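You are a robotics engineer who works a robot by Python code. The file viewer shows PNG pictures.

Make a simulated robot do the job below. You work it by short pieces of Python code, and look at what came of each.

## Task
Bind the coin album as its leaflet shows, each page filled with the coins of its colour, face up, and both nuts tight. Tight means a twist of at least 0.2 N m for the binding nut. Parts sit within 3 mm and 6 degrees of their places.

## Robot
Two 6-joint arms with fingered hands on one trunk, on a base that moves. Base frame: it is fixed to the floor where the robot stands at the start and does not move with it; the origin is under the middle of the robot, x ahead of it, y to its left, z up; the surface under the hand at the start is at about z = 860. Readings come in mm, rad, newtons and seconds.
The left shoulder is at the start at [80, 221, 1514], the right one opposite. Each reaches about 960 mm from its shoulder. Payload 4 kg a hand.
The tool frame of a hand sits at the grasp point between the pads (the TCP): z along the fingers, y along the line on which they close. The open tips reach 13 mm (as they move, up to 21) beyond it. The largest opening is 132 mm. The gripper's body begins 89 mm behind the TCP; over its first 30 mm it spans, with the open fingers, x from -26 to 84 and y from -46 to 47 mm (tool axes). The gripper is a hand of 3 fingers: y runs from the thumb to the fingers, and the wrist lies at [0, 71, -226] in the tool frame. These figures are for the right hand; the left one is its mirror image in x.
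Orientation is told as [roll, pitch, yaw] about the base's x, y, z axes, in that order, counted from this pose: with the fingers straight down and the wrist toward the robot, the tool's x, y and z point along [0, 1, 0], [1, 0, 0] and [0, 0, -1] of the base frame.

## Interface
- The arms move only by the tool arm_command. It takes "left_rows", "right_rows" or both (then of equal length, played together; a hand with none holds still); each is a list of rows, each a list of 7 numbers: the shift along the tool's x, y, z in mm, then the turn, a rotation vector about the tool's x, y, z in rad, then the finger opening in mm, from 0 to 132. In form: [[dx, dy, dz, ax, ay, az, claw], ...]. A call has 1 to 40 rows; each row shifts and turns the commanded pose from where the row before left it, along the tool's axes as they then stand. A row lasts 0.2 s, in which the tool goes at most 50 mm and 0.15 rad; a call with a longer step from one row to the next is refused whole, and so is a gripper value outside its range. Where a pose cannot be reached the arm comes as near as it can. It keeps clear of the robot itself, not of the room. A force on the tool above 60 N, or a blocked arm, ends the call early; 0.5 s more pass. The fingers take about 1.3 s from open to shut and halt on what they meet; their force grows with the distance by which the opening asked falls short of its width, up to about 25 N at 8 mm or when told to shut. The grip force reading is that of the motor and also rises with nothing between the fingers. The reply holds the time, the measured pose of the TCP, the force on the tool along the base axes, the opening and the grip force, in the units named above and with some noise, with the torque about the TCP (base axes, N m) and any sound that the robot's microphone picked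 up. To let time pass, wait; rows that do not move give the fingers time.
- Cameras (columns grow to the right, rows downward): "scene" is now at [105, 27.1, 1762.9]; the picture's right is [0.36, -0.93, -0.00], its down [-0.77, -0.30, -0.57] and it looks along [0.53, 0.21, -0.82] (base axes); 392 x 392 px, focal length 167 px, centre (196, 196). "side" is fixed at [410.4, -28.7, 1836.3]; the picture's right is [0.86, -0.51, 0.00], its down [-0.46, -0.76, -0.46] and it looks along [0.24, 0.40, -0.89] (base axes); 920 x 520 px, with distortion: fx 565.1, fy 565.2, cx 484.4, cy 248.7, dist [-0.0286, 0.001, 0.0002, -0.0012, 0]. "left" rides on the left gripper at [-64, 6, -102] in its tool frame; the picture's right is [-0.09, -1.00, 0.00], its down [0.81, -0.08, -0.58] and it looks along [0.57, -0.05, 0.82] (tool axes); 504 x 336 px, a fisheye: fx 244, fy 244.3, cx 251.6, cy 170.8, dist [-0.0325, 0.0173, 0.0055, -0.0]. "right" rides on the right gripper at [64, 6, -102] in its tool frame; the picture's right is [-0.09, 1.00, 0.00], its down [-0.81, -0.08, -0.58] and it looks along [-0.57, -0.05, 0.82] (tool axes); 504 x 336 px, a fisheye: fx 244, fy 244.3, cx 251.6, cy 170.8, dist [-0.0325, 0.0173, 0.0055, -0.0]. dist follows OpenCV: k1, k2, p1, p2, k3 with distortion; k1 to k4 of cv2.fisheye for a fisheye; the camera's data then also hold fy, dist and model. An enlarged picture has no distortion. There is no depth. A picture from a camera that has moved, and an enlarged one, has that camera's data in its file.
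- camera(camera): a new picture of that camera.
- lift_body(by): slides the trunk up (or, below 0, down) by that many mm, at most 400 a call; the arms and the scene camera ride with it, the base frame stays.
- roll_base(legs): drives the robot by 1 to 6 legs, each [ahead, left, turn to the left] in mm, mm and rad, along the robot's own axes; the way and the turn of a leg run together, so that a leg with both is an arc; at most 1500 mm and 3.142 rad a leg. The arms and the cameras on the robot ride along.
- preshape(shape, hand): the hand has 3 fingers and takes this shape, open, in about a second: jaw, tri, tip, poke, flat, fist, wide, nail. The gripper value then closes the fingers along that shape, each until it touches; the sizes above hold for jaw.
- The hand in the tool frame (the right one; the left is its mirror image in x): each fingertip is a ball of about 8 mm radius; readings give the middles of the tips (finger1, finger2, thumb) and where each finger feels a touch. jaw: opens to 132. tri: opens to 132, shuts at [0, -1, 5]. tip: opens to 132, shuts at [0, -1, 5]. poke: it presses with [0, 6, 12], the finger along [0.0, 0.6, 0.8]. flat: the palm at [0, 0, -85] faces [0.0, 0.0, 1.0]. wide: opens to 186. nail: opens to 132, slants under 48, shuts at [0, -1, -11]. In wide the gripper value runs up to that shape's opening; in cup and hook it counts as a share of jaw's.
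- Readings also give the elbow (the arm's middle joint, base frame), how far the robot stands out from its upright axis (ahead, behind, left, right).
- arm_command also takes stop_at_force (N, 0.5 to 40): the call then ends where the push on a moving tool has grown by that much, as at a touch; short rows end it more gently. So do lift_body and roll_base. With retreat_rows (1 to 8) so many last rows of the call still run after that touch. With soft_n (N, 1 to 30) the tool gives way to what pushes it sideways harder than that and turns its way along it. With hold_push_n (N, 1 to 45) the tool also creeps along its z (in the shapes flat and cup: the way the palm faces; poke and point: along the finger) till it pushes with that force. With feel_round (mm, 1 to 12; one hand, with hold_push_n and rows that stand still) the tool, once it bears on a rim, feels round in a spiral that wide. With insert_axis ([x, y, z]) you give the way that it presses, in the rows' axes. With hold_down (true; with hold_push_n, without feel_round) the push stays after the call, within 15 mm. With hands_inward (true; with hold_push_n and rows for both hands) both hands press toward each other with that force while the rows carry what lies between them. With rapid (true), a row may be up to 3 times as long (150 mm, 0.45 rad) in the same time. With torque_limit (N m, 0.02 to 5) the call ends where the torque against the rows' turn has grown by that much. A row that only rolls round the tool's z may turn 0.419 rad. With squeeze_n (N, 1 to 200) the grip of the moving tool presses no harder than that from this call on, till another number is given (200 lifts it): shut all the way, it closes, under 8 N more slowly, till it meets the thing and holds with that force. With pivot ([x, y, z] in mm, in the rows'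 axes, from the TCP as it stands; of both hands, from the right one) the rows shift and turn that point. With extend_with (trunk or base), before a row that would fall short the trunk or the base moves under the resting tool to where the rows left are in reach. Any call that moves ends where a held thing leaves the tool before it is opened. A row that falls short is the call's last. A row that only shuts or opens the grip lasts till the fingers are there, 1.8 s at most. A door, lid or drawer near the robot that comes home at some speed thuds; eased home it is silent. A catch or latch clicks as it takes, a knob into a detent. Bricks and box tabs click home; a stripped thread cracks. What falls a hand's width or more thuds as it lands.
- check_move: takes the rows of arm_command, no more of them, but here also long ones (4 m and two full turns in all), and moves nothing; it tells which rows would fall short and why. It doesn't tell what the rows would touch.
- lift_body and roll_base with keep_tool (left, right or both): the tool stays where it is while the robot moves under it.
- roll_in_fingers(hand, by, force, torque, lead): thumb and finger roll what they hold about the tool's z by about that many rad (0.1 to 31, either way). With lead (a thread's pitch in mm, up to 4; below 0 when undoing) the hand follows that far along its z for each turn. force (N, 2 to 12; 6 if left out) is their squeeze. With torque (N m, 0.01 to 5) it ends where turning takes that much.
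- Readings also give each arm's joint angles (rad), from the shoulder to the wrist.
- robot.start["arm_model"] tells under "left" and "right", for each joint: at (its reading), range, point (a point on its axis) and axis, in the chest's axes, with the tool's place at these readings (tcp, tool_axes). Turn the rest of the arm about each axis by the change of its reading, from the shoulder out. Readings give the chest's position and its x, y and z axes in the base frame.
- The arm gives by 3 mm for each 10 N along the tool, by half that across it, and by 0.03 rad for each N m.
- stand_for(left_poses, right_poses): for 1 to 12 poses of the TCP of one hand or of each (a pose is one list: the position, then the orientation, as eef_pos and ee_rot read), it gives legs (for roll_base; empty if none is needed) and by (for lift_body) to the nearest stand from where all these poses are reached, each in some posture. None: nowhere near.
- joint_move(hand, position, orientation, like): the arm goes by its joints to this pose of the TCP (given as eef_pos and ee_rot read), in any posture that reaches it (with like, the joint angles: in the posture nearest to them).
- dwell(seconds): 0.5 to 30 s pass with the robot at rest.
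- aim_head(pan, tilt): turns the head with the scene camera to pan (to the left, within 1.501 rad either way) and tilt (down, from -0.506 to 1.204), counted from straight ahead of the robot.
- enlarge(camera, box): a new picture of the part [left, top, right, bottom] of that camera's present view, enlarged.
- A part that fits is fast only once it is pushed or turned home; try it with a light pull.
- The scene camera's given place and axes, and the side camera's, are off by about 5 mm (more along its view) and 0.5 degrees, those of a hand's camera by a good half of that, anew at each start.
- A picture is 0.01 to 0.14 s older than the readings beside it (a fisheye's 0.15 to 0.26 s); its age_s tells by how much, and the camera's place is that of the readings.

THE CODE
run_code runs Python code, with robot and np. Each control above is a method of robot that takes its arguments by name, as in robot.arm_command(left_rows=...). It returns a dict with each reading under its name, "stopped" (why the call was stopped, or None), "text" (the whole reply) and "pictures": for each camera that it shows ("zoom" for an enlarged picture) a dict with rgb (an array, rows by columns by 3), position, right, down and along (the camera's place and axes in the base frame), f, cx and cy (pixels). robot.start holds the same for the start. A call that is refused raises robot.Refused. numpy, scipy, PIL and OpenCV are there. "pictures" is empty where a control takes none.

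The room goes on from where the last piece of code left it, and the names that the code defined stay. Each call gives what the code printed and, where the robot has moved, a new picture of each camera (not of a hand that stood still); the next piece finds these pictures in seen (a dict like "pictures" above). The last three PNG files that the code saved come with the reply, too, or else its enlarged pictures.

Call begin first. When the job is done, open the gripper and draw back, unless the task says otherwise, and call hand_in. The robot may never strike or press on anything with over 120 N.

Request:
begin()

```text
The code runs in /workdir/runs/start0.
t: 0.0
left_eef_pos: [589.5, 92.3, 981.9]
left_ee_rot: [-0.135, -0.485, 0.035]
left_contact_force: [-0.5, -0.3, -0.4]
left_wrist_torque: [-0.01, 0.01, 0.02]
left_width: 132.0
left_gripper_force: 0.1
left_shape: jaw
left_fingertips: [[-12.2, 73.8, 4.7], [12.2, 74.2, 5.1], [-0.2, -75.6, 4.0]]
left_joint angles: [-0.215, 0.264, 0.0, 1.574, 0.169, -2.014, 0.232]
left_elbow: [211.0, 191.7, 1161.6]
right_eef_pos: [643.5, -49.4, 984.7]
right_ee_rot: [0.002, 0.001, 0.0]
right_contact_force: [-0.4, 0.2, 0.0]
right_wrist_torque: [0.02, -0.02, 0.01]
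right_width: 132.0
right_gripper_force: 0.0
right_shape: jaw
right_fingertips: [[11.6, 73.9, 5.4], [-11.5, 74.0, 5.1], [0.5, -75.0, 3.9]]
right_joint angles: [-0.265, 0.949, 0.0, 0.398, 0.188, -2.019, 0.288]
right_elbow: [396.2, -132.7, 1325.5]
trunk travel left (down, up): [-766.0, 74.0]
robot x, y, heading: [1.0, 1.6, 0.004]
stands out: [775.0, 290.0, 307.0, 308.0]
chest position: [5.1, 0.3, 1513.5]
chest axes: [[1.0, 0.0, -0.0033], [0.0, 1.0, -0.0003], [0.0033, 0.0003, 1.0]]
head pan, tilt: [0.368, 0.96]
at 0 s; pictures: scene, right, left, side
```

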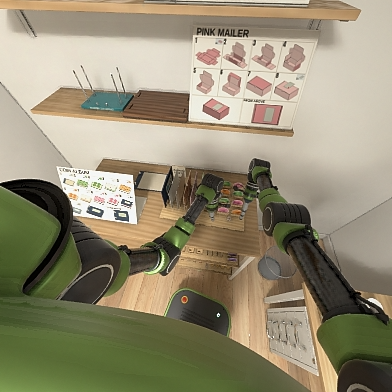

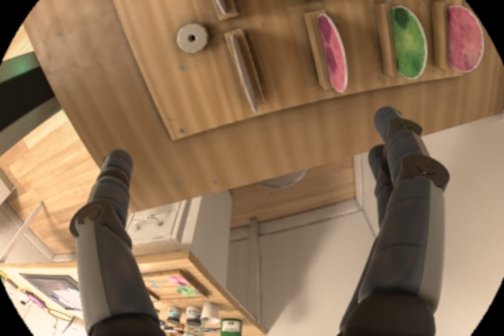

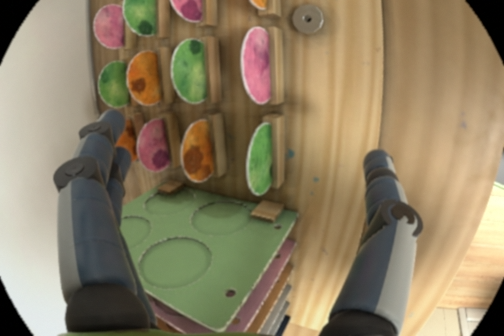

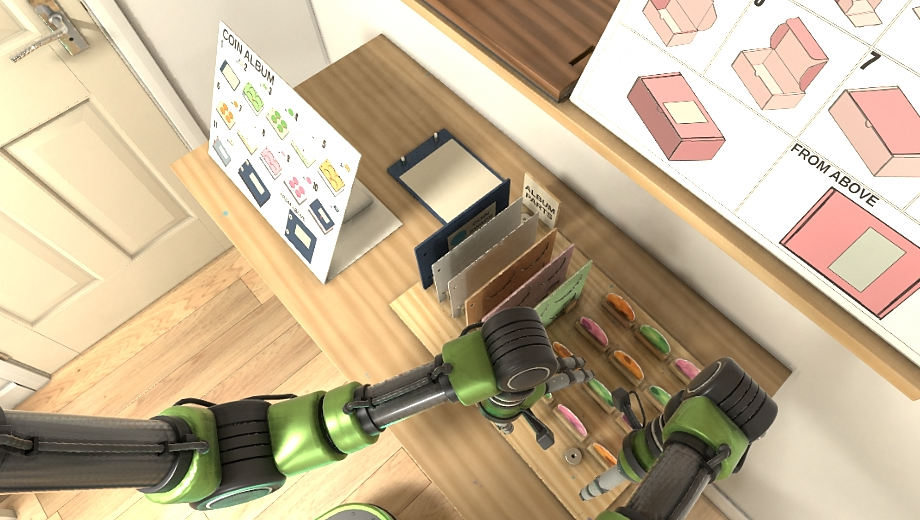

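```python
import cv2, json
from PIL import Image
print(robot.start.keys())
print(robot.start['arm_model'])
def save(p,name):
    Image.fromarray(p['rgb']).save(name)
r=robot.enlarge(camera='scene',box=[50,155,145,235]); save(r['pictures']['zoom'],'a.png'); print({k:v for k,v in r['pictures']['zoom'].items() if k!='rgb'}, r['pictures']['zoom']['rgb'].shape)
r=robot.enlarge(camera='side',box=[190,10,410,290]); save(r['pictures']['zoom'],'b.png')
r=robot.enlarge(camera='side',box=[370,110,620,360]); save(r['pictures']['zoom'],'c.png')
print(r['text'])
```

```text
dict_keys(['stopped', 'text', 't', 'left_eef_pos', 'left_ee_rot', 'left_contact_force', 'left_wrist_torque', 'left_width', 'left_gripper_force', 'left_shape', 'left_fingertips', 'left_joint angles', 'left_elbow', 'right_eef_pos', 'right_ee_rot', 'right_contact_force', 'right_wrist_torque', 'right_width', 'right_gripper_force', 'right_shape', 'right_fingertips', 'right_joint angles', 'right_elbow', 'trunk travel left (down, up)', 'robot x, y, heading', 'stands out', 'chest position', 'chest axes', 'head pan, tilt', 'pictures', 'arm_model'])
{'left': {'at': [-0.21468, 0.26285, 0.0, 1.57394, 0.16947, -2.01376, 0.23195], 'range': [[-1.8675, 1.8675], [-1.15192, 2.16421], [0.0, 0.0], [0.03491, 2.56563], [-2.86234, 2.86234], [-2.00713, 2.00713], [-3.00197, 3.00197]], 'point': [[74.7, 220.4, 104.1], [75.0, 220.4, 0.4], [103.9, 214.2, -108.1], [207.2, 191.9, -351.4], [320.1, 167.3, -358.8], [539.2, 119.5, -297.0], [524.9, 111.8, -365.1]], 'axis': [[-0.0033, -0.0003, 1.0], [-0.2131, -0.977, -0.001], [0.0, 0.0, 0.0], [-0.2131, -0.977, -0.001], [-0.9418, 0.2057, -0.266], [-0.2539, -0.9536, 0.1616], [0.2044, 0.1104, 0.9726]], 'slides': [False, False, False, False, False, False, False], 'tcp': [583.4, 90.6, -527.4], 'tool_axes':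 [[0.0297, 0.9925, -0.1189], [0.8809, 0.0302, 0.4723], [0.4723, -0.1188, -0.8734]]}, 'right': {'at': [-0.26581, 0.94998, 0.0, 0.39811, 0.1878, -2.01987, 0.28833], 'range': [[-1.8675, 1.8675], [-1.15192, 2.16421], [0.0, 0.0], [0.03491, 2.56563], [-2.86234, 2.86234], [-2.00713, 2.00713], [-3.00197, 3.00197]], 'point': [[74.7, -221.3, 103.9], [75.0, -221.2, 0.3], [163.5, -197.2, -64.8], [391.2, -135.3, -185.9], [486.3, -109.4, -246.8], [705.4, -49.8, -297.4], [660.6, -49.8, -351.3]], 'axis': [[0.0033, 0.0003, -1.0], [0.2627, -0.9649, 0.0006], [0.0, 0.0, 0.0], [0.2627, -0.9649, 0.0006], [0.9418, 0.2562, -0.2178], [0.2188, -0.9587, -0.1817], [-0.6388, 0.0, -0.7693]], 'slides': [False, False, False, False, False, False, False], 'tcp': [635.8, -49.8, -523.4], 'tool_axes': [[-0.0001, 1.0, 0.0001], [1.0, 0.0001, 0.0051], [0.0051, 0.0001, -1.0]]}}
{'position': array([ 105. ,   27.1, 1762.9]), 'right': array([ 3.601e-01, -9.329e-01, -9.000e-04]), 'down': array([-0.766 , -0.2951, -0.5711]), 'along': array([ 0.5325,  0.2064, -0.8209]), 'f': 690.3, 'cx': 602.4, 'cy': 200.1, 'age_s': 0.037} (392, 392, 3)
2.06 times; it has an f, cx and cy of its own
at 0 s; pictures: a.png, b.png, c.png
```

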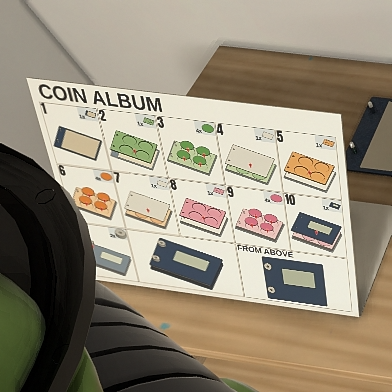

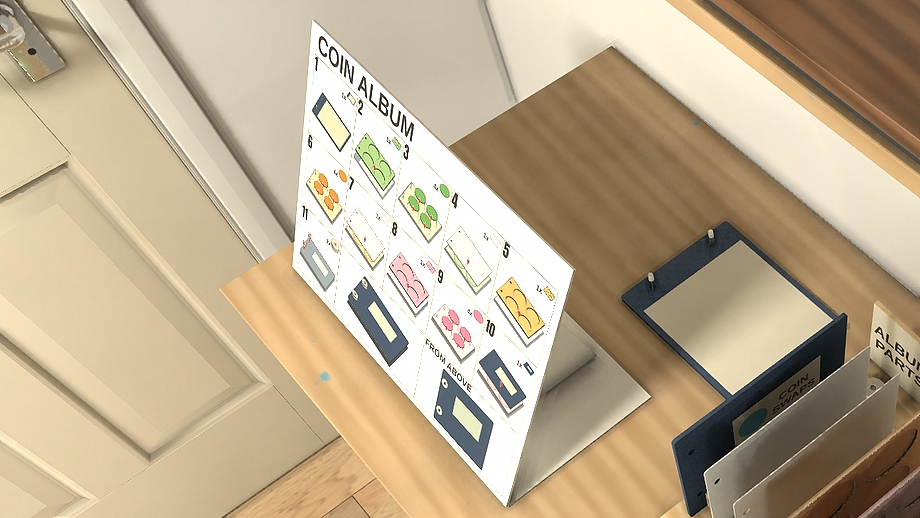

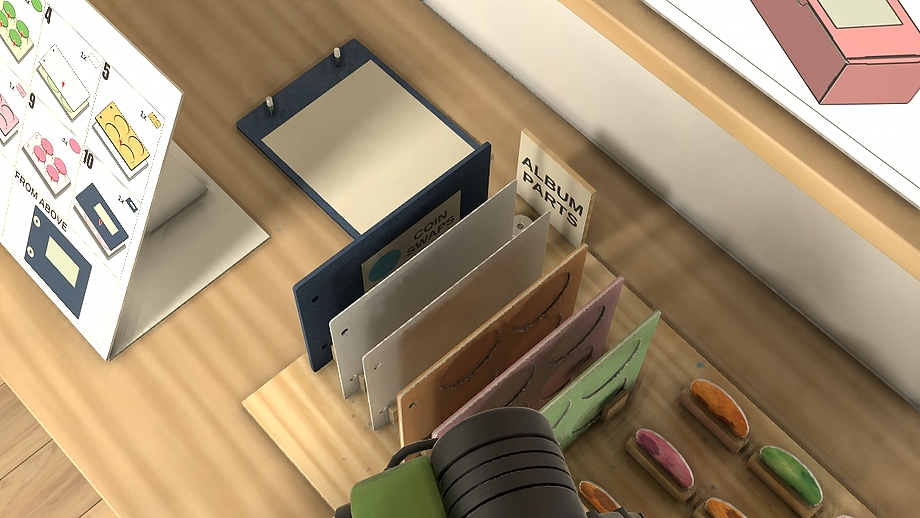

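```python
def zoom(cam,box,name=None,scale=None):
    r=robot.enlarge(camera=cam,box=box); p=r['pictures']['zoom']
    if name:
        im=Image.fromarray(p['rgb'])
        if scale: im=im.resize((int(im.width*scale),int(im.height*scale)),Image.LANCZOS)
        im.save(name)
    return p
zoom('scene',[55,165,105,215],'a.png',2.3)
zoom('scene',[92,170,142,220],'b.png',2.3)
zoom('scene',[72,185,137,235],'c.png',2.3)
```

```text
at 0 s; pictures: a.png, b.png, c.png
```

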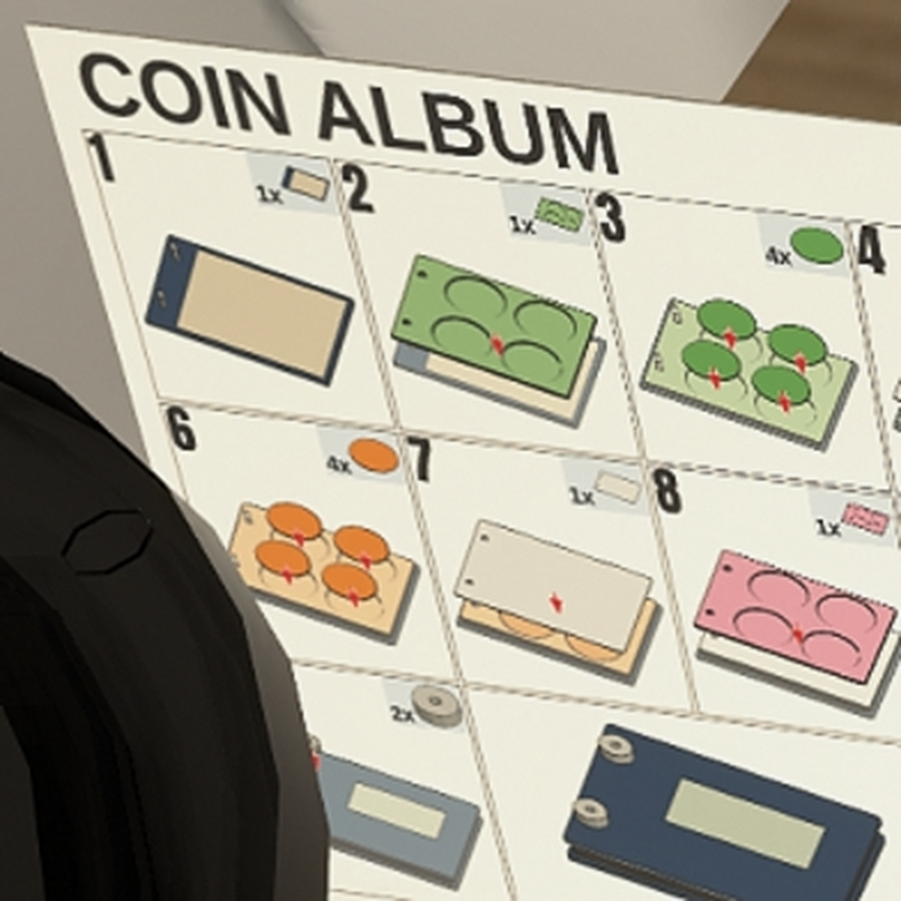

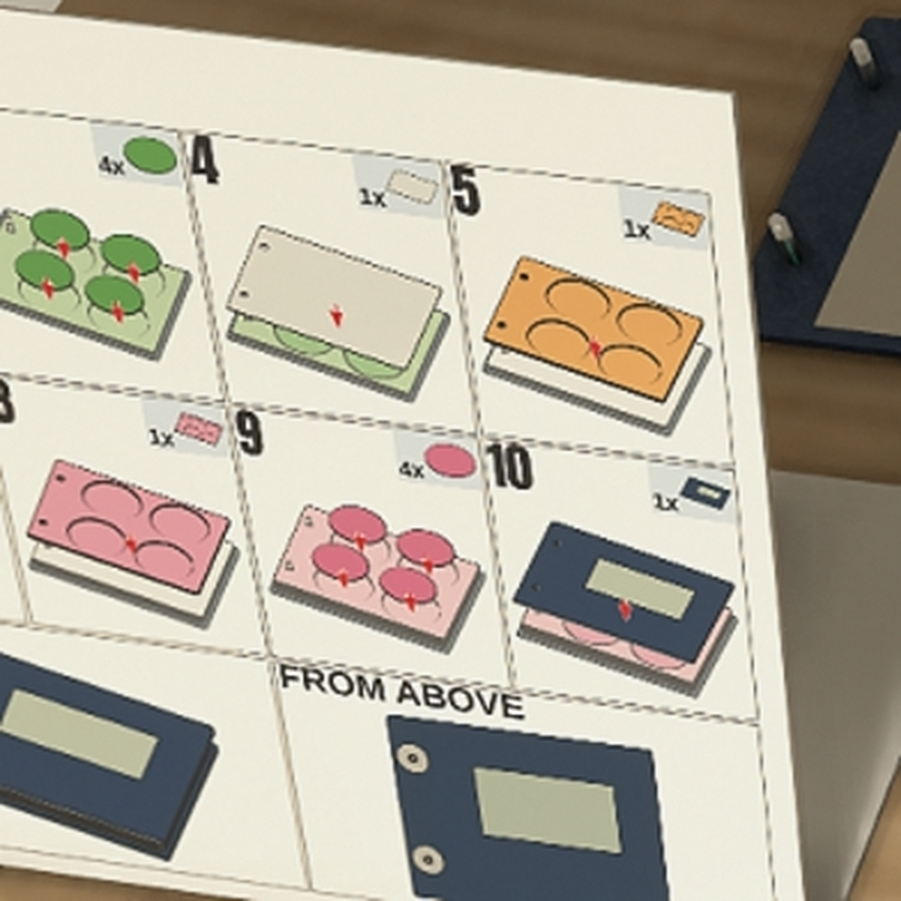

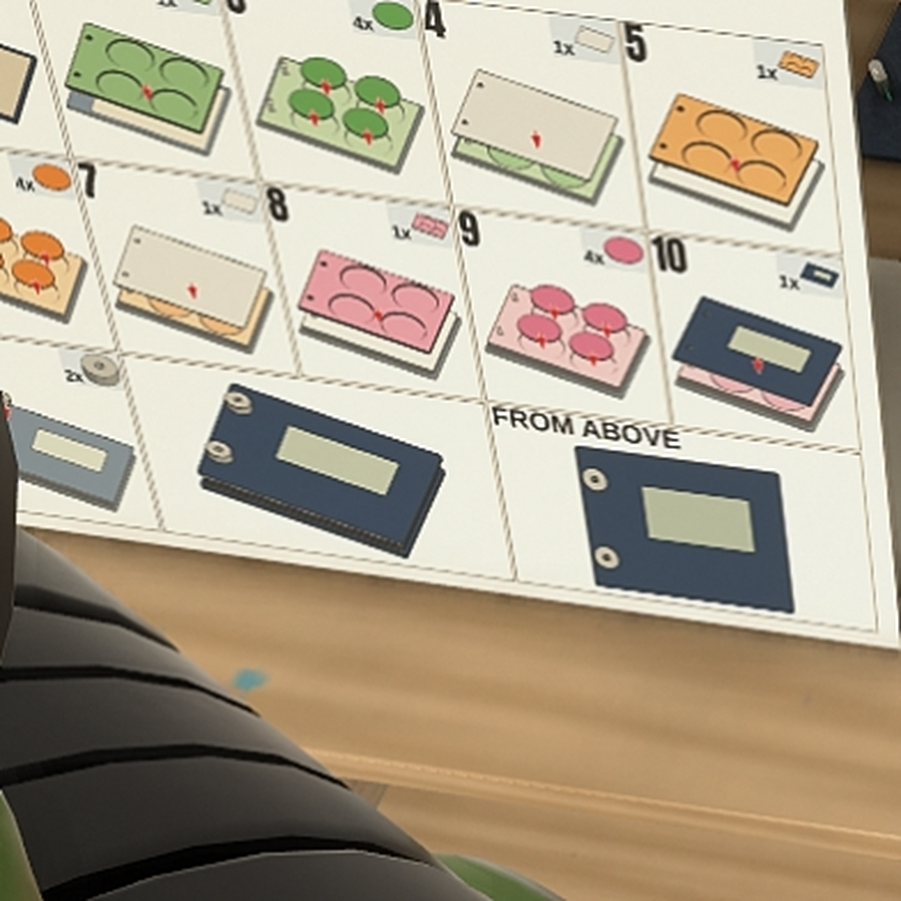

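```python
from scipy.spatial.transform import Rotation as Rot
R0=np.array([[0,1,0],[1,0,0],[0,0,-1.]]).T
def rpy2R(r): return Rot.from_euler('xyz',r).as_matrix()@R0
def R2rpy(R): return Rot.from_matrix(R@R0.T).as_euler('xyz')
for k,p in robot.start['pictures'].items(): print(k,{a:b for a,b in p.items() if a!='rgb'})
def ray(p,uv):
    uv=np.array(uv,float).reshape(-1,1,2)
    K=np.array([[p['f'],0,p['cx']],[0,p.get('fy',p['f']),p['cy']],[0,0,1.]])
    if p.get('dist') is not None:
        d=np.array(p['dist'],float)
        if 'fish' in str(p.get('model')): n=cv2.fisheye.undistortPoints(uv,K,d)
        else: n=cv2.undistortPoints(uv,K,d)
        n=n.reshape(-1,2)
    else:
        n=(uv.reshape(-1,2)-[K[0,2],K[1,2]])/[K[0,0],K[1,1]]
    v=n[:,:1]*np.array(p['right'])+n[:,1:]*np.array(p['down'])+np.array(p['along'])
    return v/np.linalg.norm(v,axis=1,keepdims=True)
def onz(p,uv,z):
    v=ray(p,uv); o=np.array(p['position'])
    return o+v*((z-o[2])/v[:,2:3])
def proj(p,X):
    X=np.array(X,float).reshape(-1,3)-np.array(p['position'])
    c=np.stack([X@np.array(p['right']),X@np.array(p['down']),X@np.array(p['along'])],1)
    K=np.array([[p['f'],0,p['cx']],[0,p.get('fy',p['f']),p['cy']],[0,0,1.]])
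    if p.get('dist') is not None:
        d=np.array(p['dist'],float)
        if 'fish' in str(p.get('model')): u,_=cv2.fisheye.projectPoints(c.reshape(-1,1,3),np.zeros(3),np.zeros(3),K,d)
        else: u,_=cv2.projectPoints(c.reshape(-1,1,3),np.zeros(3),np.zeros(3),K,d)
        return u.reshape(-1,2)
    return c[:,:2]/c[:,2:]*[K[0,0],K[1,1]]+[K[0,2],K[1,2]]
def tri(obs):
    A=np.zeros((3,3));b=np.zeros(3)
    for p,uv in obs:
        v=ray(p,uv)[0];M=np.eye(3)-np.outer(v,v);A+=M;b+=M@np.array(p['position'])
    X=np.linalg.solve(A,b)
    return X,[float(np.linalg.norm(np.cross(X-np.array(p['position']),ray(p,uv)[0]))) for p,uv in obs]
np.set_printoptions(precision=3,suppress=True,linewidth=150)
S0=robot.start['pictures']
print(onz(S0['side'],[[388,168],[441,130],[505,180],[446,222],[403,160],[436,135],[383,34],[171,166],[791,370],[390,303],[573,457],[324,283],[401,224],[209,155]],860))
print(tri([(S0['side'],[573,457]),(S0['left'],[308,18]),(S0['right'],[192,38])]))
```

```text
scene {'position': array([ 105. ,   27.1, 1762.9]), 'right': array([ 3.601e-01, -9.329e-01, -9.000e-04]), 'down': array([-0.766 , -0.2951, -0.5711]), 'along': array([ 0.5325,  0.2064, -0.8209]), 'f': 167.3, 'cx': 196.0, 'cy': 196.0, 'age_s': 0.037}
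right {'position': array([ 647.5,   15.2, 1086.4]), 'right': array([ 9.956e-01, -9.360e-02, -5.000e-04]), 'down': array([-0.0763, -0.8139,  0.576 ]), 'along': array([-0.0543, -0.5734, -0.8174]), 'f': 244.0, 'cx': 251.6, 'cy': 170.8, 'fy': 244.3, 'dist': array([-0.0325,  0.0173,  0.0055, -0.    ]), 'model': 'fisheye', 'age_s': 0.237}
left {'position': array([ 544.6,   41.4, 1082.5]), 'right': array([-0.883 , -0.123 , -0.4529]), 'down': array([-0.3123,  0.8743,  0.3714]), 'along': array([ 0.3503,  0.4695, -0.8105]), 'f': 244.0, 'cx': 251.6, 'cy': 170.8, 'fy': 244.3, 'dist': array([-0.0325,  0.0173,  0.0055, -0.    ]), 'model': 'fisheye', 'age_s': 0.242}
side {'position': array([ 410.4,  -28.7, 1836.3]), 'right': array([ 0.8573, -0.5148,  0.    ]), 'down': array([-0.4559, -0.7592, -0.4645]), 'along': array([ 0.2391,  0.3982, -0.8856]), 'f': 565.1, 'cx': 484.4, 'cy': 248.7, 'fy': 565.2, 'dist': array([-0.0286,  0.001 ,  0.0002, -0.0012,  0.    ]), 'model': 'radial', 'age_s': 0.028}
[[ 598.601  679.931  860.   ]
 [ 743.841  711.562  860.   ]
 [ 794.084  526.803  860.   ]
 [ 639.184  501.524  860.   ]
 [ 635.251  682.147  860.   ]
 [ 727.76   705.021  860.   ]
 [ 767.049 1047.434  860.   ]
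 [ 204.122  924.719  860.   ]
 [1015.064  -77.36   860.   ]
 [ 464.989  402.908  860.   ]
 [ 600.114    4.404  860.   ]
 [ 375.92   503.751  860.   ]
 [ 559.887  543.773  860.   ]
 [ 283.473  910.407  860.   ]]
(array([597.936,   5.97 , 883.677]), [3.3452475511127795, 2.259045281538416, 2.777249199514281])
at 0 s; pictures: none, as the robot has not moved
```

```python
p=robot.camera(camera='scene')['pictures']['scene']
Image.fromarray(p['rgb']).resize((1176,1176),Image.LANCZOS).save('a.png')
z1=zoom('scene',[130,130,290,290],'b.png',2.5)
z2=zoom('side',[500,260,760,520],'c.png')
print(z1['f'],z1['cx'],z1['cy'])
```

```text
409.9 161.7 161.7
at 0 s; pictures: a.png, b.png, c.png
```

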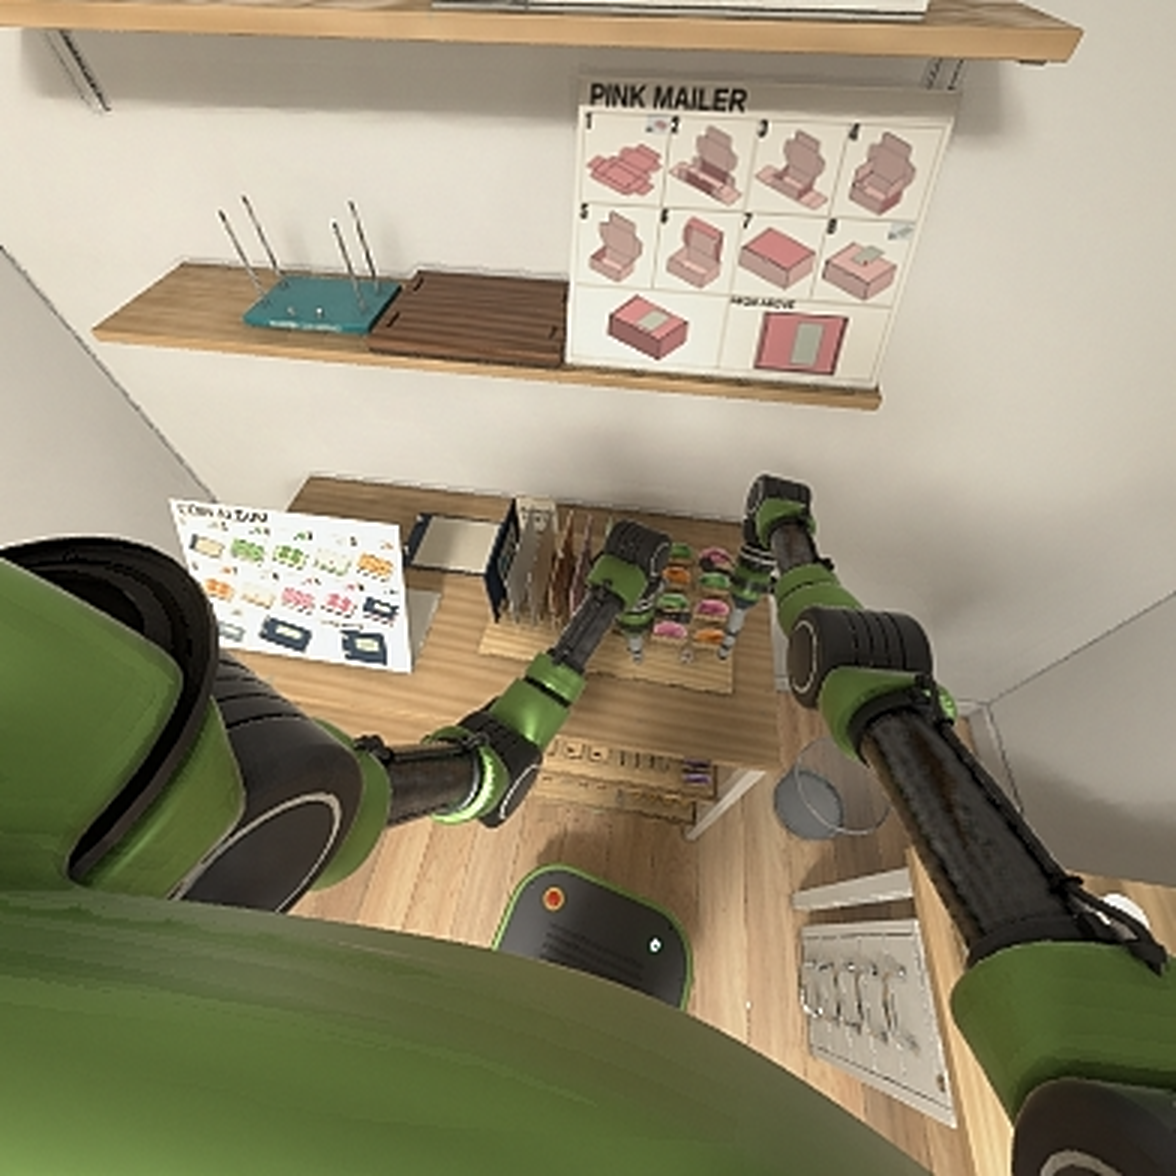

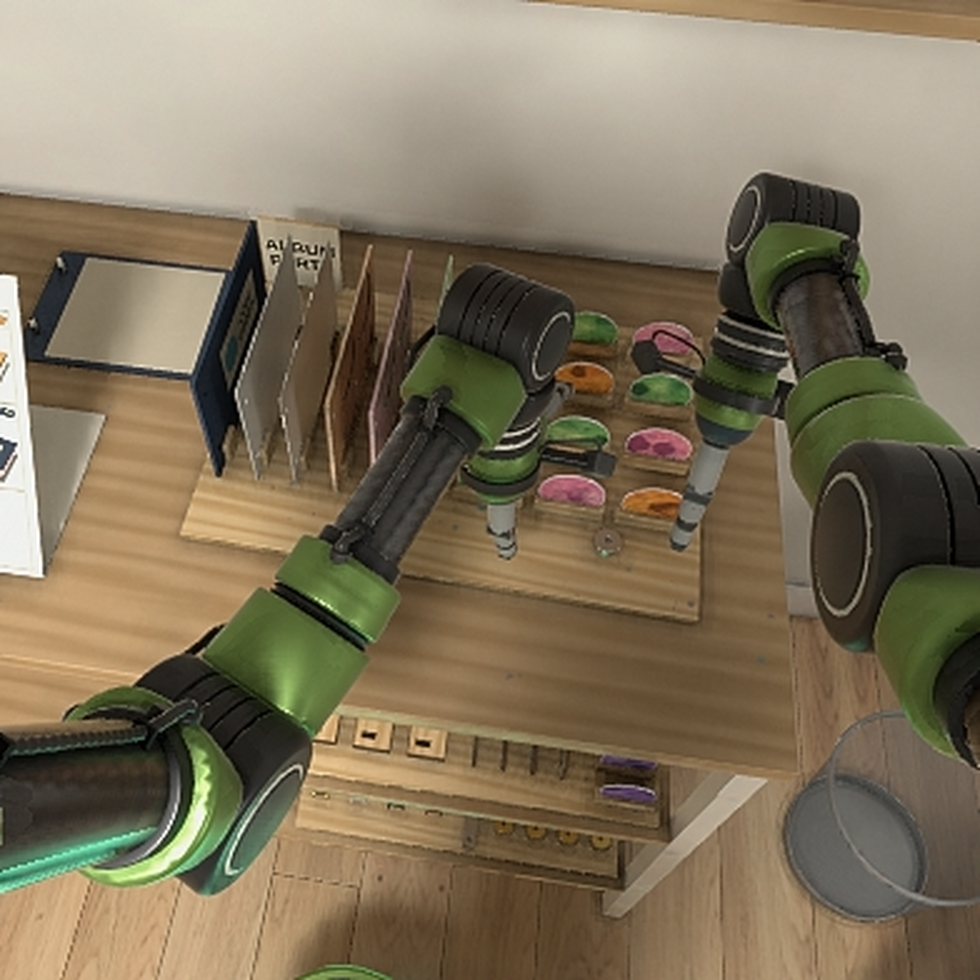

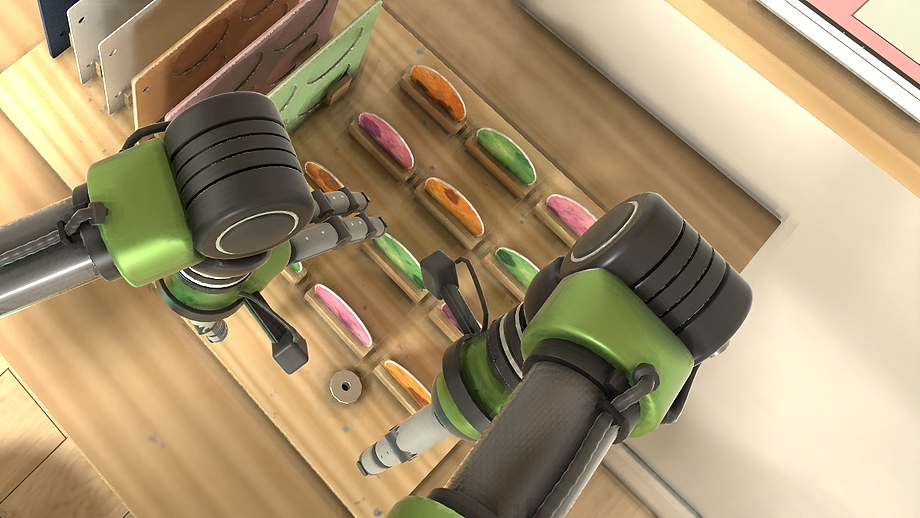

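```python
sc=p; sd=S0['side']
def T(a,b): 
    X,e=tri([(sc,np.array(a)/3),(sd,b)]); print(X.round(0),np.round(e,1)); return X
T([568,362],[569,101])
T([170,498],[221,21]);T([400,523],[360,153]);T([412,672],[324,283])
T([310,476],[383,34])
T([480,653],[390,303])
T([687,655],[573,457])
T([516,498],[510,179])
T([422,514],[441,130])
print(onz(sc,np.array([[779,772],[310,476],[733,692],[480,653]])/3,855))
for z in (1250,1300,1350): print(onz(sc,np.array([[93,330],[882,392]])/3,z))
```

```text
[ 709.  290. 1368.] [0.3 0.3]
[ 432.  941. 1127.] [2.1 2.1]
[ 521.  524. 1139.] [0.5 0.5]
[376. 499. 869.] [0.3 0.3]
[ 775. 1074.  840.] [2.8 2.8]
[465. 402. 859.] [1.6 1.6]
[596.   7. 882.] [3.4 3.4]
[ 736.  428. 1029.] [0.3 0.3]
[738. 699. 877.] [0.1 0.1]
[[ 447.433 -199.128  855.   ]
 [ 765.299 1060.805  855.   ]
 [ 566.738  -92.986  855.   ]
 [ 466.072  401.482  855.   ]]
[[ 661.421 1272.395 1250.   ]
 [ 998.603 -165.603 1250.   ]]
[[ 607.178 1150.997 1300.   ]
 [ 911.491 -146.817 1300.   ]]
[[ 552.936 1029.6   1350.   ]
 [ 824.378 -128.031 1350.   ]]
at 0 s; pictures: none, as the robot has not moved
```

```python
from scipy.optimize import least_squares
AM=robot.start['arm_model']
def fk(hand,q,full=False):
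    m=AM[hand]; Rr=np.eye(3); t=np.zeros(3); pts=[]
    for i in range(7):
        ax=np.array(m['axis'][i]); pt=np.array(m['point'][i])
        pts.append(Rr@pt+t)
        if np.linalg.norm(ax)<.5: continue
        Ri=Rot.from_rotvec(ax/np.linalg.norm(ax)*(q[i]-m['at'][i])).as_matrix()
        t=Rr@(pt-Ri@pt)+t; Rr=Rr@Ri
    P=Rr@np.array(m['tcp'])+t; R=Rr@np.array(m['tool_axes']).T
    return (P,R,np.array(pts)) if full else (P,R)
def Rz(a): return Rot.from_euler('z',a).as_matrix()
def Rx(a): return Rot.from_euler('x',a).as_matrix()
def Ry(a): return Rot.from_euler('y',a).as_matrix()
ST=dict(robot.start); LOG=[]
def upd(r):
    global ST
    ST.update({k:v for k,v in r.items() if k!='pictures'}); return r
def pose(h): return np.array(ST[h+'_eef_pos'],float), rpy2R(ST[h+'_ee_rot'])
def brief(h):
    print(h,'t',ST['t'],'pos',np.array(ST[h+'_eef_pos']),'rot',np.array(ST[h+'_ee_rot']),'F',np.array(ST[h+'_contact_force']),'w',ST[h+'_width'],'g',ST[h+'_gripper_force'],'q',np.array(ST[h+'_joint angles']).round(2),'stop',ST['stopped'])
GR={'left':132.,'right':132.}
def rows_to(P0,Ra,P1,Rb,g,step=35,astep=0.12,n=None):
    rv=Rot.from_matrix(Ra.T@Rb).as_rotvec(); d=P1-P0
    if n is None: n=int(max(1,np.ceil(np.linalg.norm(d)/step),np.ceil(np.linalg.norm(rv)/astep)))
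    rows=[];Rc=Ra.copy(); dR=Rot.from_rotvec(rv/n).as_matrix()
    for i in range(n):
        rows.append([*map(float,Rc.T@d/n),*map(float,rv/n),float(g)]); Rc=Rc@dR
    return rows
def cmd(h,rows,**kw):
    r=None
    for i in range(0,len(rows),40):
        r=upd(robot.arm_command(**{h+'_rows':rows[i:i+40]},**kw)); GR[h]=rows[min(i+39,len(rows)-1)][6]
        if r['stopped']: print('STOPPED',r['stopped']); break
    return r
def goto(h,P,R=None,g=None,step=35,astep=0.12,**kw):
    P0,Ra=pose(h)
    if R is None: R=Ra
    if g is None: g=GR[h]
    return cmd(h,rows_to(P0,Ra,np.array(P,float),R,g,step,astep),**kw)
def chk(h,P,R=None):
    P0,Ra=pose(h)
    if R is None: R=Ra
    rows=rows_to(P0,Ra,np.array(P,float),R,GR[h],45,0.14)
    return robot.check_move(**{h+'_rows':rows})['text']
P,R=pose('left')
print(chk('left',P+[-80,0,100]))
r=goto('left',P+[-80,0,100]); print(r['text']); print(r['pictures'].keys())
```

```text
left hand would fall short: row 1, 2, 3 (row 1: joint 5 at its end (1 is at the shoulder); short by 42.0 mm and 0.0 rad; no clear posture reaches the last pose from here; it does with the base 424.0 mm ahead and 424.0 to the left; it does with the tool turned by [-0.017, -0.524, 0.07] rad about the base axes; with extend_with the robot looks for a place from which the rows are in reach)
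left fingertips at the last pose, as now bent (base frame): [[576.0, 81.0, 1114.0], [577.0, 105.0, 1112.0], [444.0, 88.0, 1044.0]]
t: 1.1
left_eef_pos: [587.9, 91.1, 984.9]
left_ee_rot: [-0.135, -0.489, 0.033]
left_contact_force: [-0.5, -0.4, 0.6]
left_wrist_torque: [0.0, 0.01, -0.03]
left_width: 132.0
left_gripper_force: 0.0
left_shape: jaw
left_fingertips: [[-12.2, 73.8, 4.7], [12.2, 74.2, 5.1], [-0.2, -75.6, 4.0]]
left_joint angles: [-0.218, 0.258, 0.0, 1.585, 0.168, -2.016, 0.236]
left_elbow: [207.6, 192.7, 1159.5]
left hand out of reach, approached as far as the arm can: row 1 (row 1: joint 5 at its end (1 is at the shoulder); short by 30.0 mm and 0.0 rad)
right_eef_pos: [643.8, -49.7, 984.9]
right_ee_rot: [0.0, 0.002, 0.0]
right_contact_force: [0.4, -0.4, -1.0]
right_wrist_torque: [-0.02, 0.03, 0.02]
right_width: 132.0
right_gripper_force: 0.0
right_shape: jaw
right_fingertips: [[11.6, 73.9, 5.4], [-11.5, 74.0, 5.1], [0.5, -75.0, 3.9]]
right_joint angles: [-0.265, 0.956, 0.0, 0.386, 0.187, -2.016, 0.286]
right_elbow: [397.0, -133.0, 1327.4]
left joints allow a turn about the tool's z of: [0.0, -2.793]
trunk travel left (down, up): [-766.0, 74.0]
robot x, y, heading: [1.0, 1.6, 0.004]
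stands out: [776.0, 290.0, 307.0, 308.0]
chest position: [5.2, 0.3, 1513.5]
chest axes: [[1.0, 0.0, -0.0033], [0.0, 1.0, -0.0003], [0.0033, 0.0003, 1.0]]
head pan, tilt: [0.368, 0.96]
dict_keys([])
at 1 s; pictures: scene, side
```

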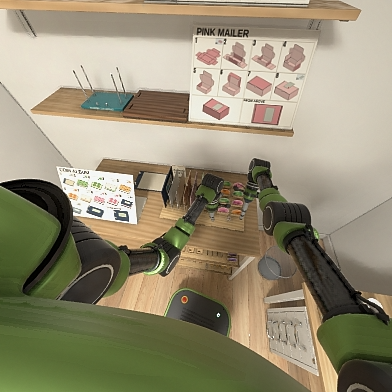

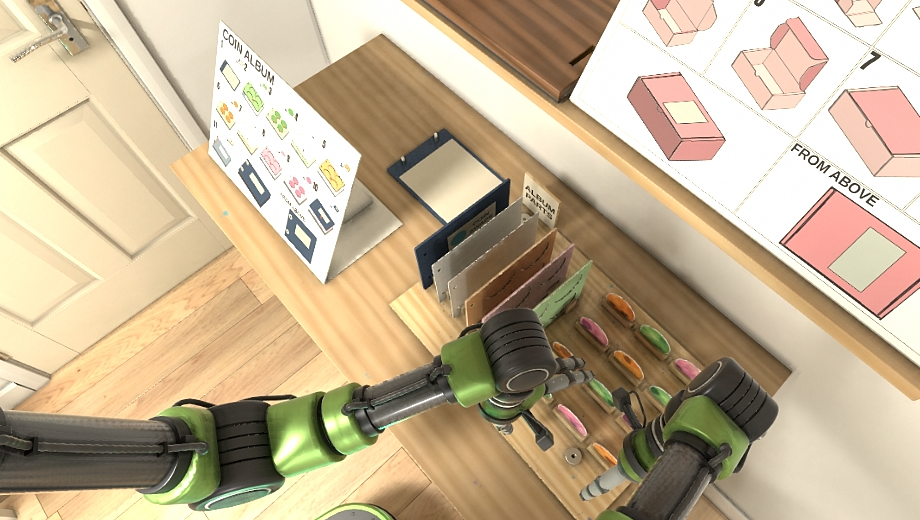

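```python
ACT=[0,1,3,4,5,6]
def _prep(h):
    m=AM[h]; ax=np.array(m['axis'],float)[ACT]; ax/=np.linalg.norm(ax,axis=1,keepdims=True)
    U,_,Vt=np.linalg.svd(np.array(m['tool_axes']).T)
    return dict(ax=ax,pt=np.array(m['point'],float)[ACT],at=np.array(m['at'])[ACT],rng=np.array(m['range'])[ACT],tcp=np.array(m['tcp'],float),R=U@Vt)
KM={h:_prep(h) for h in ('left','right')}
def rodr(a,t):
    K=np.array([[0,-a[2],a[1]],[a[2],0,-a[0]],[-a[1],a[0],0]]); return np.eye(3)+np.sin(t)*K+(1-np.cos(t))*K@K
def fk6(h,q):
    m=KM[h]; Rr=np.eye(3); t=np.zeros(3); pts=[];axs=[]
    for i in range(6):
        pts.append(Rr@m['pt'][i]+t); axs.append(Rr@m['ax'][i])
        Ri=rodr(m['ax'][i],q[i]-m['at'][i]); t=Rr@(m['pt'][i]-Ri@m['pt'][i])+t; Rr=Rr@Ri
    return Rr@m['tcp']+t, Rr@m['R'], np.array(pts), np.array(axs)
def chest():
    return np.array(ST['chest position'],float), np.array(ST['chest axes'],float).T
def q6(h): return np.array(ST[h+'_joint angles'])[ACT]
def q7(q): return [float(x) for x in (q[0],q[1],0,q[2],q[3],q[4],q[5])]
def ik(h,P,R,q0,ch=None,iters=40,clip=True):
    cp,cR=ch or chest(); Pc=cR.T@(np.array(P)-cp); Rc=cR.T@R; q=np.array(q0,float); rng=KM[h]['rng']
    for it in range(iters):
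        p,r,pts,axs=fk6(h,q)
        e=np.r_[(Pc-p)/300,Rot.from_matrix(Rc@r.T).as_rotvec()]
        if np.linalg.norm(e)<1e-4: break
        J=np.vstack([np.cross(axs,p-pts).T/300,axs.T])
        dq=J.T@np.linalg.solve(J@J.T+1e-4*np.eye(6),e)
        m=np.abs(dq).max()
        if m>0.5: dq*=0.5/m
        q=q+dq
        if clip: q=np.clip(q,rng[:,0],rng[:,1])
    return q,np.linalg.norm(e)
def margin(h,q):
    rng=KM[h]['rng']; return float(np.minimum(q-rng[:,0],rng[:,1]-q).min())
def ik_all(h,P,R,ch=None):
    sols=[]
    for s in [(0,.5,1.2,r,w,t) for r in(-1.8,0,1.8) for w in(-1.2,1.2) for t in(-2,0,2)]:
        q,e=ik(h,P,R,s,ch)
        if e<2e-3 and not any(np.abs(q-x).max()<0.05 for x in sols): sols.append(q)
    return sorted(sols,key=lambda q:-margin(h,q))
def path_ik(h,poses,q0=None,ch=None,verbose=True):
    # poses: list of (P,R); straight segments, first is the start
    q=q6(h) if q0 is None else q0; worst=9; out=[]; jump=0
    for (Pa,Ra),(Pb,Rb) in zip(poses[:-1],poses[1:]):
        Pa=np.array(Pa,float);Pb=np.array(Pb,float)
        rv=Rot.from_matrix(Ra.T@Rb).as_rotvec(); n=int(max(1,np.linalg.norm(Pb-Pa)/25,np.linalg.norm(rv)/0.1))
        for i in range(1,n+1):
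            qn,e=ik(h,Pa+(Pb-Pa)*i/n,Ra@Rot.from_rotvec(rv*i/n).as_matrix(),q,ch,clip=False)
            jump=max(jump,np.abs(qn-q).max()); q=qn
            worst=min(worst,margin(h,q) if e<2e-3 else -9)
        out.append(q)
        if verbose: print('  q',q.round(2),'worst',round(worst,2),'jump',round(jump,2))
    return worst,out
TH=0.228
Wm=Rz(TH)
def W(a,b,z): return Wm@np.array([a,b,z],float)
def Tb(P): return np.array(P)@Wm
for h,P,R in [('left',[480,200,1100],rpy2R([0,-0.9,0])),('left',[520,200,1100],rpy2R([0,-1.1,0])),('right',[600,-150,1080],rpy2R([0,-0.7,0]))]:
    print(h); path_ik(h,[pose(h),(P,R)])
```

```text
left
  q [-0.08 -0.2   2.36 -0.02 -1.95  0.07] worst -0.03 jump 0.13
left
  q [-0.08 -0.23  2.29 -0.03 -1.65  0.07] worst 0.01 jump 0.15
right
  q [-0.16  0.23  1.88 -0.   -2.1   0.16] worst -0.22 jump 0.44
at 1 s; pictures: none, as the robot has not moved
```

```python
wl=[pose('left'),(np.array([560,90,1080.]),rpy2R([0,-1.0,0])),(np.array([520,230,1200.]),rpy2R([0,-1.35,0]))]
wr=[pose('right'),(np.array([660,-80,1050.]),rpy2R([0,-0.8,0])),(np.array([600,-200,1150.]),rpy2R([0,-1.2,0]))]
print(path_ik('left',wl)[0],path_ik('right',wr)[0])
print(chk('left',*wl[1])); print(chk('right',*wr[1]))
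```

```text
q [-0.38 -0.02  2.06 -0.11 -1.77  0.34] worst 0.02 jump 0.12
  q [ 0.04 -0.26  2.48  0.02 -1.57 -0.03] worst 0.02 jump 0.12
  q [-0.29  0.32  1.62 -0.03 -1.84  0.28] worst -0.11 jump 0.32
  q [-0.06 -0.02  2.18 -0.03 -1.66  0.05] worst -0.11 jump 0.32
0.02473081218703377 -0.10909197758667633
every row is in reach
left fingertips at the last pose, as now bent (base frame): [[603.0, 78.0, 1139.0], [603.0, 102.0, 1139.0], [521.0, 90.0, 1014.0]]
right hand would fall short: row 1, 2, 3, 4, 5, 6 (row 1: joint 5 at its end (1 is at the shoulder); short by 12.0 mm and 0.122 rad; another posture of the arm reaches the last pose; with extend_with the robot looks for a place from which the rows are in reach)
right fingertips at the last pose, as now bent (base frame): [[710.0, -68.0, 1102.0], [710.0, -92.0, 1102.0], [606.0, -80.0, 996.0]]
at 1 s; pictures: scene, side
```

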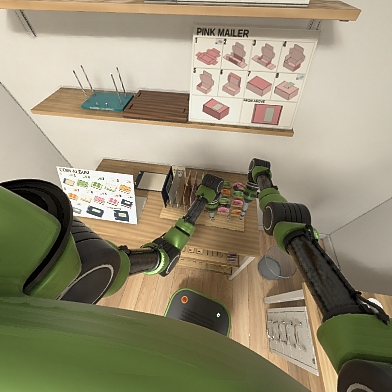

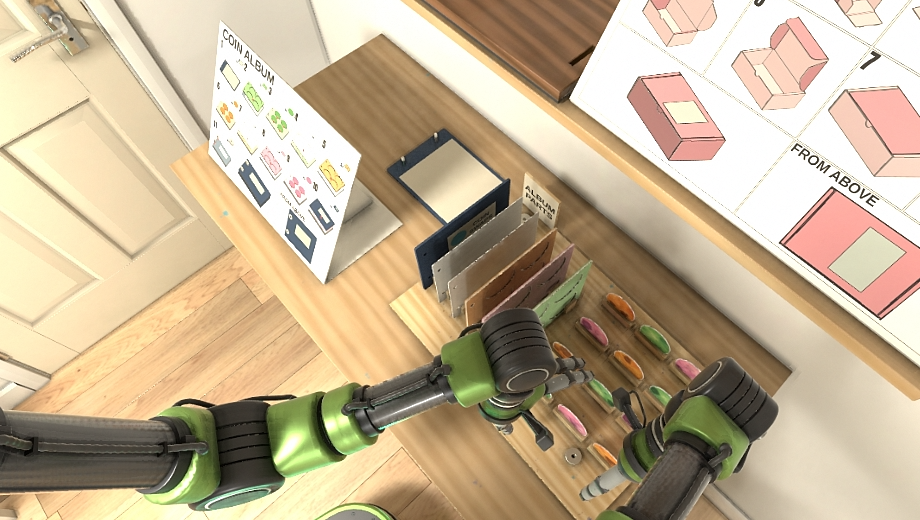

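```python
def fkw(h,q,ch=None):
    cp,cR=ch or chest(); p,r,pts,axs=fk6(h,q); return cp+cR@p,cR@r,cp+pts@cR.T
def jposes(h,qs,step=35,astep=0.12):
    out=[]
    for qa,qb in zip(qs[:-1],qs[1:]):
        qa=np.array(qa);qb=np.array(qb)
        n=1
        while True:
            ps=[fkw(h,qa+(qb-qa)*i/n)[:2] for i in range(n+1)]
            if all(np.linalg.norm(b[0]-a[0])<step and Rot.from_matrix(a[1].T@b[1]).magnitude()<astep for a,b in zip(ps[:-1],ps[1:])): break
            n=int(n*1.2)+1
        out+=ps[1:] if out else ps
    return out
def poses2rows(ps,g):
    return [[*map(float,a[1].T@(b[0]-a[0])),*map(float,Rot.from_matrix(a[1].T@b[1]).as_rotvec()),float(g)] for a,b in zip(ps[:-1],ps[1:])]
qt=np.array([-0.06,-0.02,2.18,-0.03,-1.66,0.05])
ps=jposes('right',[q6('right'),qt]); print(np.array([p[0] for p in ps]).round(0))
cmd('right',poses2rows(ps,132)); brief('right')
goto('left',*wl[1]); goto('left',*wl[2]); brief('left')
print(ST['chest position'])
```

```text
[[ 639.  -50.  988.]
 [ 651.  -56.  981.]
 [ 662.  -63.  976.]
 [ 671.  -70.  973.]
 [ 678.  -78.  972.]
 [ 684.  -86.  973.]
 [ 687.  -95.  977.]
 [ 689. -104.  982.]
 [ 689. -113.  990.]
 [ 687. -123.  999.]
 [ 683. -133. 1011.]
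 [ 677. -143. 1025.]
 [ 669. -153. 1041.]
 [ 659. -163. 1059.]
 [ 647. -173. 1079.]
 [ 633. -182. 1100.]
 [ 618. -192. 1124.]
 [ 600. -201. 1149.]]
right t 5.8 pos [ 599.1 -202.3 1146.2] rot [-0.008 -1.199  0.004] F [-0.8  0.3 -0.7] w 132.0 g 0.1 q [-0.06 -0.03  0.    2.19 -0.03 -1.66  0.05] stop None
left t 9.2 pos [ 518.9  229.4 1201.3] rot [ 0.027 -1.347 -0.03 ] F [0.4 0.  0. ] w 132.0 g 0.1 q [ 0.04 -0.26  0.    2.49  0.02 -1.58 -0.04] stop None
[3.0, 0.3, 1512.7]
at 9 s; pictures: scene, right, left, side
```

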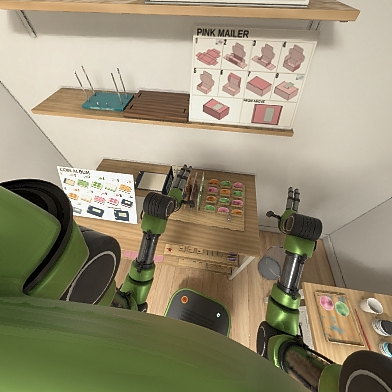

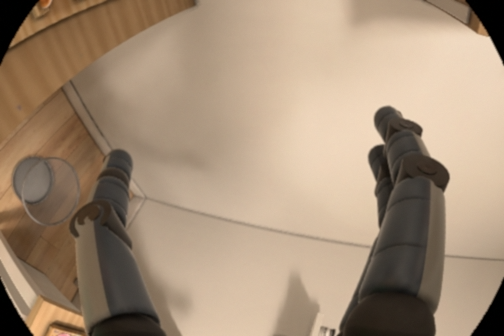

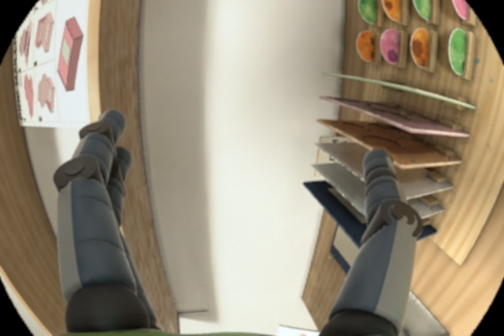

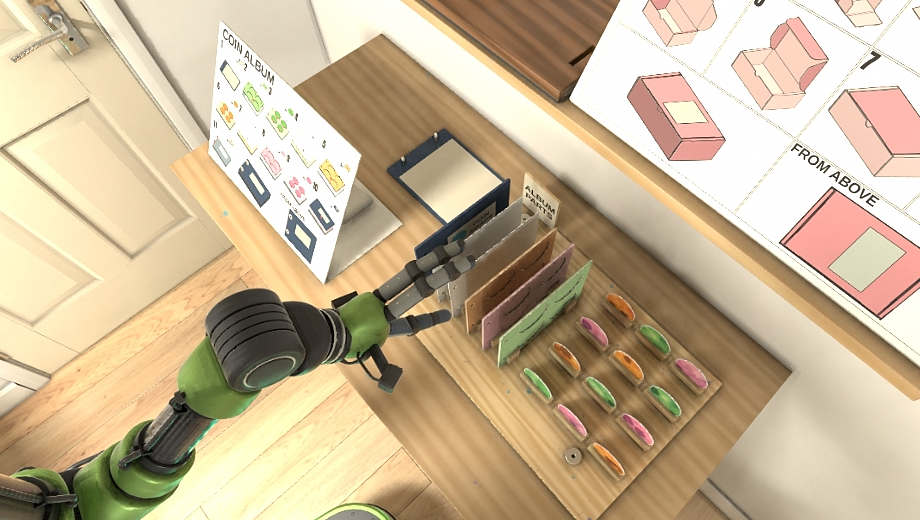

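```python
Z={}
Z['s1']=zoom('side',[420,215,640,385],'a.png',1.3)
Z['s2']=zoom('side',[370,120,530,230],'b.png',1.3)
Z['l1']=zoom('left',[290,50,490,250],'c.png',2.4)
for k,v in Z.items(): print(k,v['rgb'].shape,v['f'],v['cx'],v['cy'],v['position'],v['along'])
```

```text
s1 (518, 920, 3) 1713.8 320.5 102.4 [ 410.4  -28.7 1836.3] [ 0.239  0.398 -0.886]
s2 (518, 920, 3) 2652.2 621.5 605.2 [ 410.4  -28.7 1836.3] [ 0.239  0.398 -0.886]
l1 (504, 504, 3) 316.5 -50.6 307.6 [ 421.7  168.3 1230.1] [ 0.788  0.572 -0.229]
at 9 s; pictures: a.png, b.png, c.png
```

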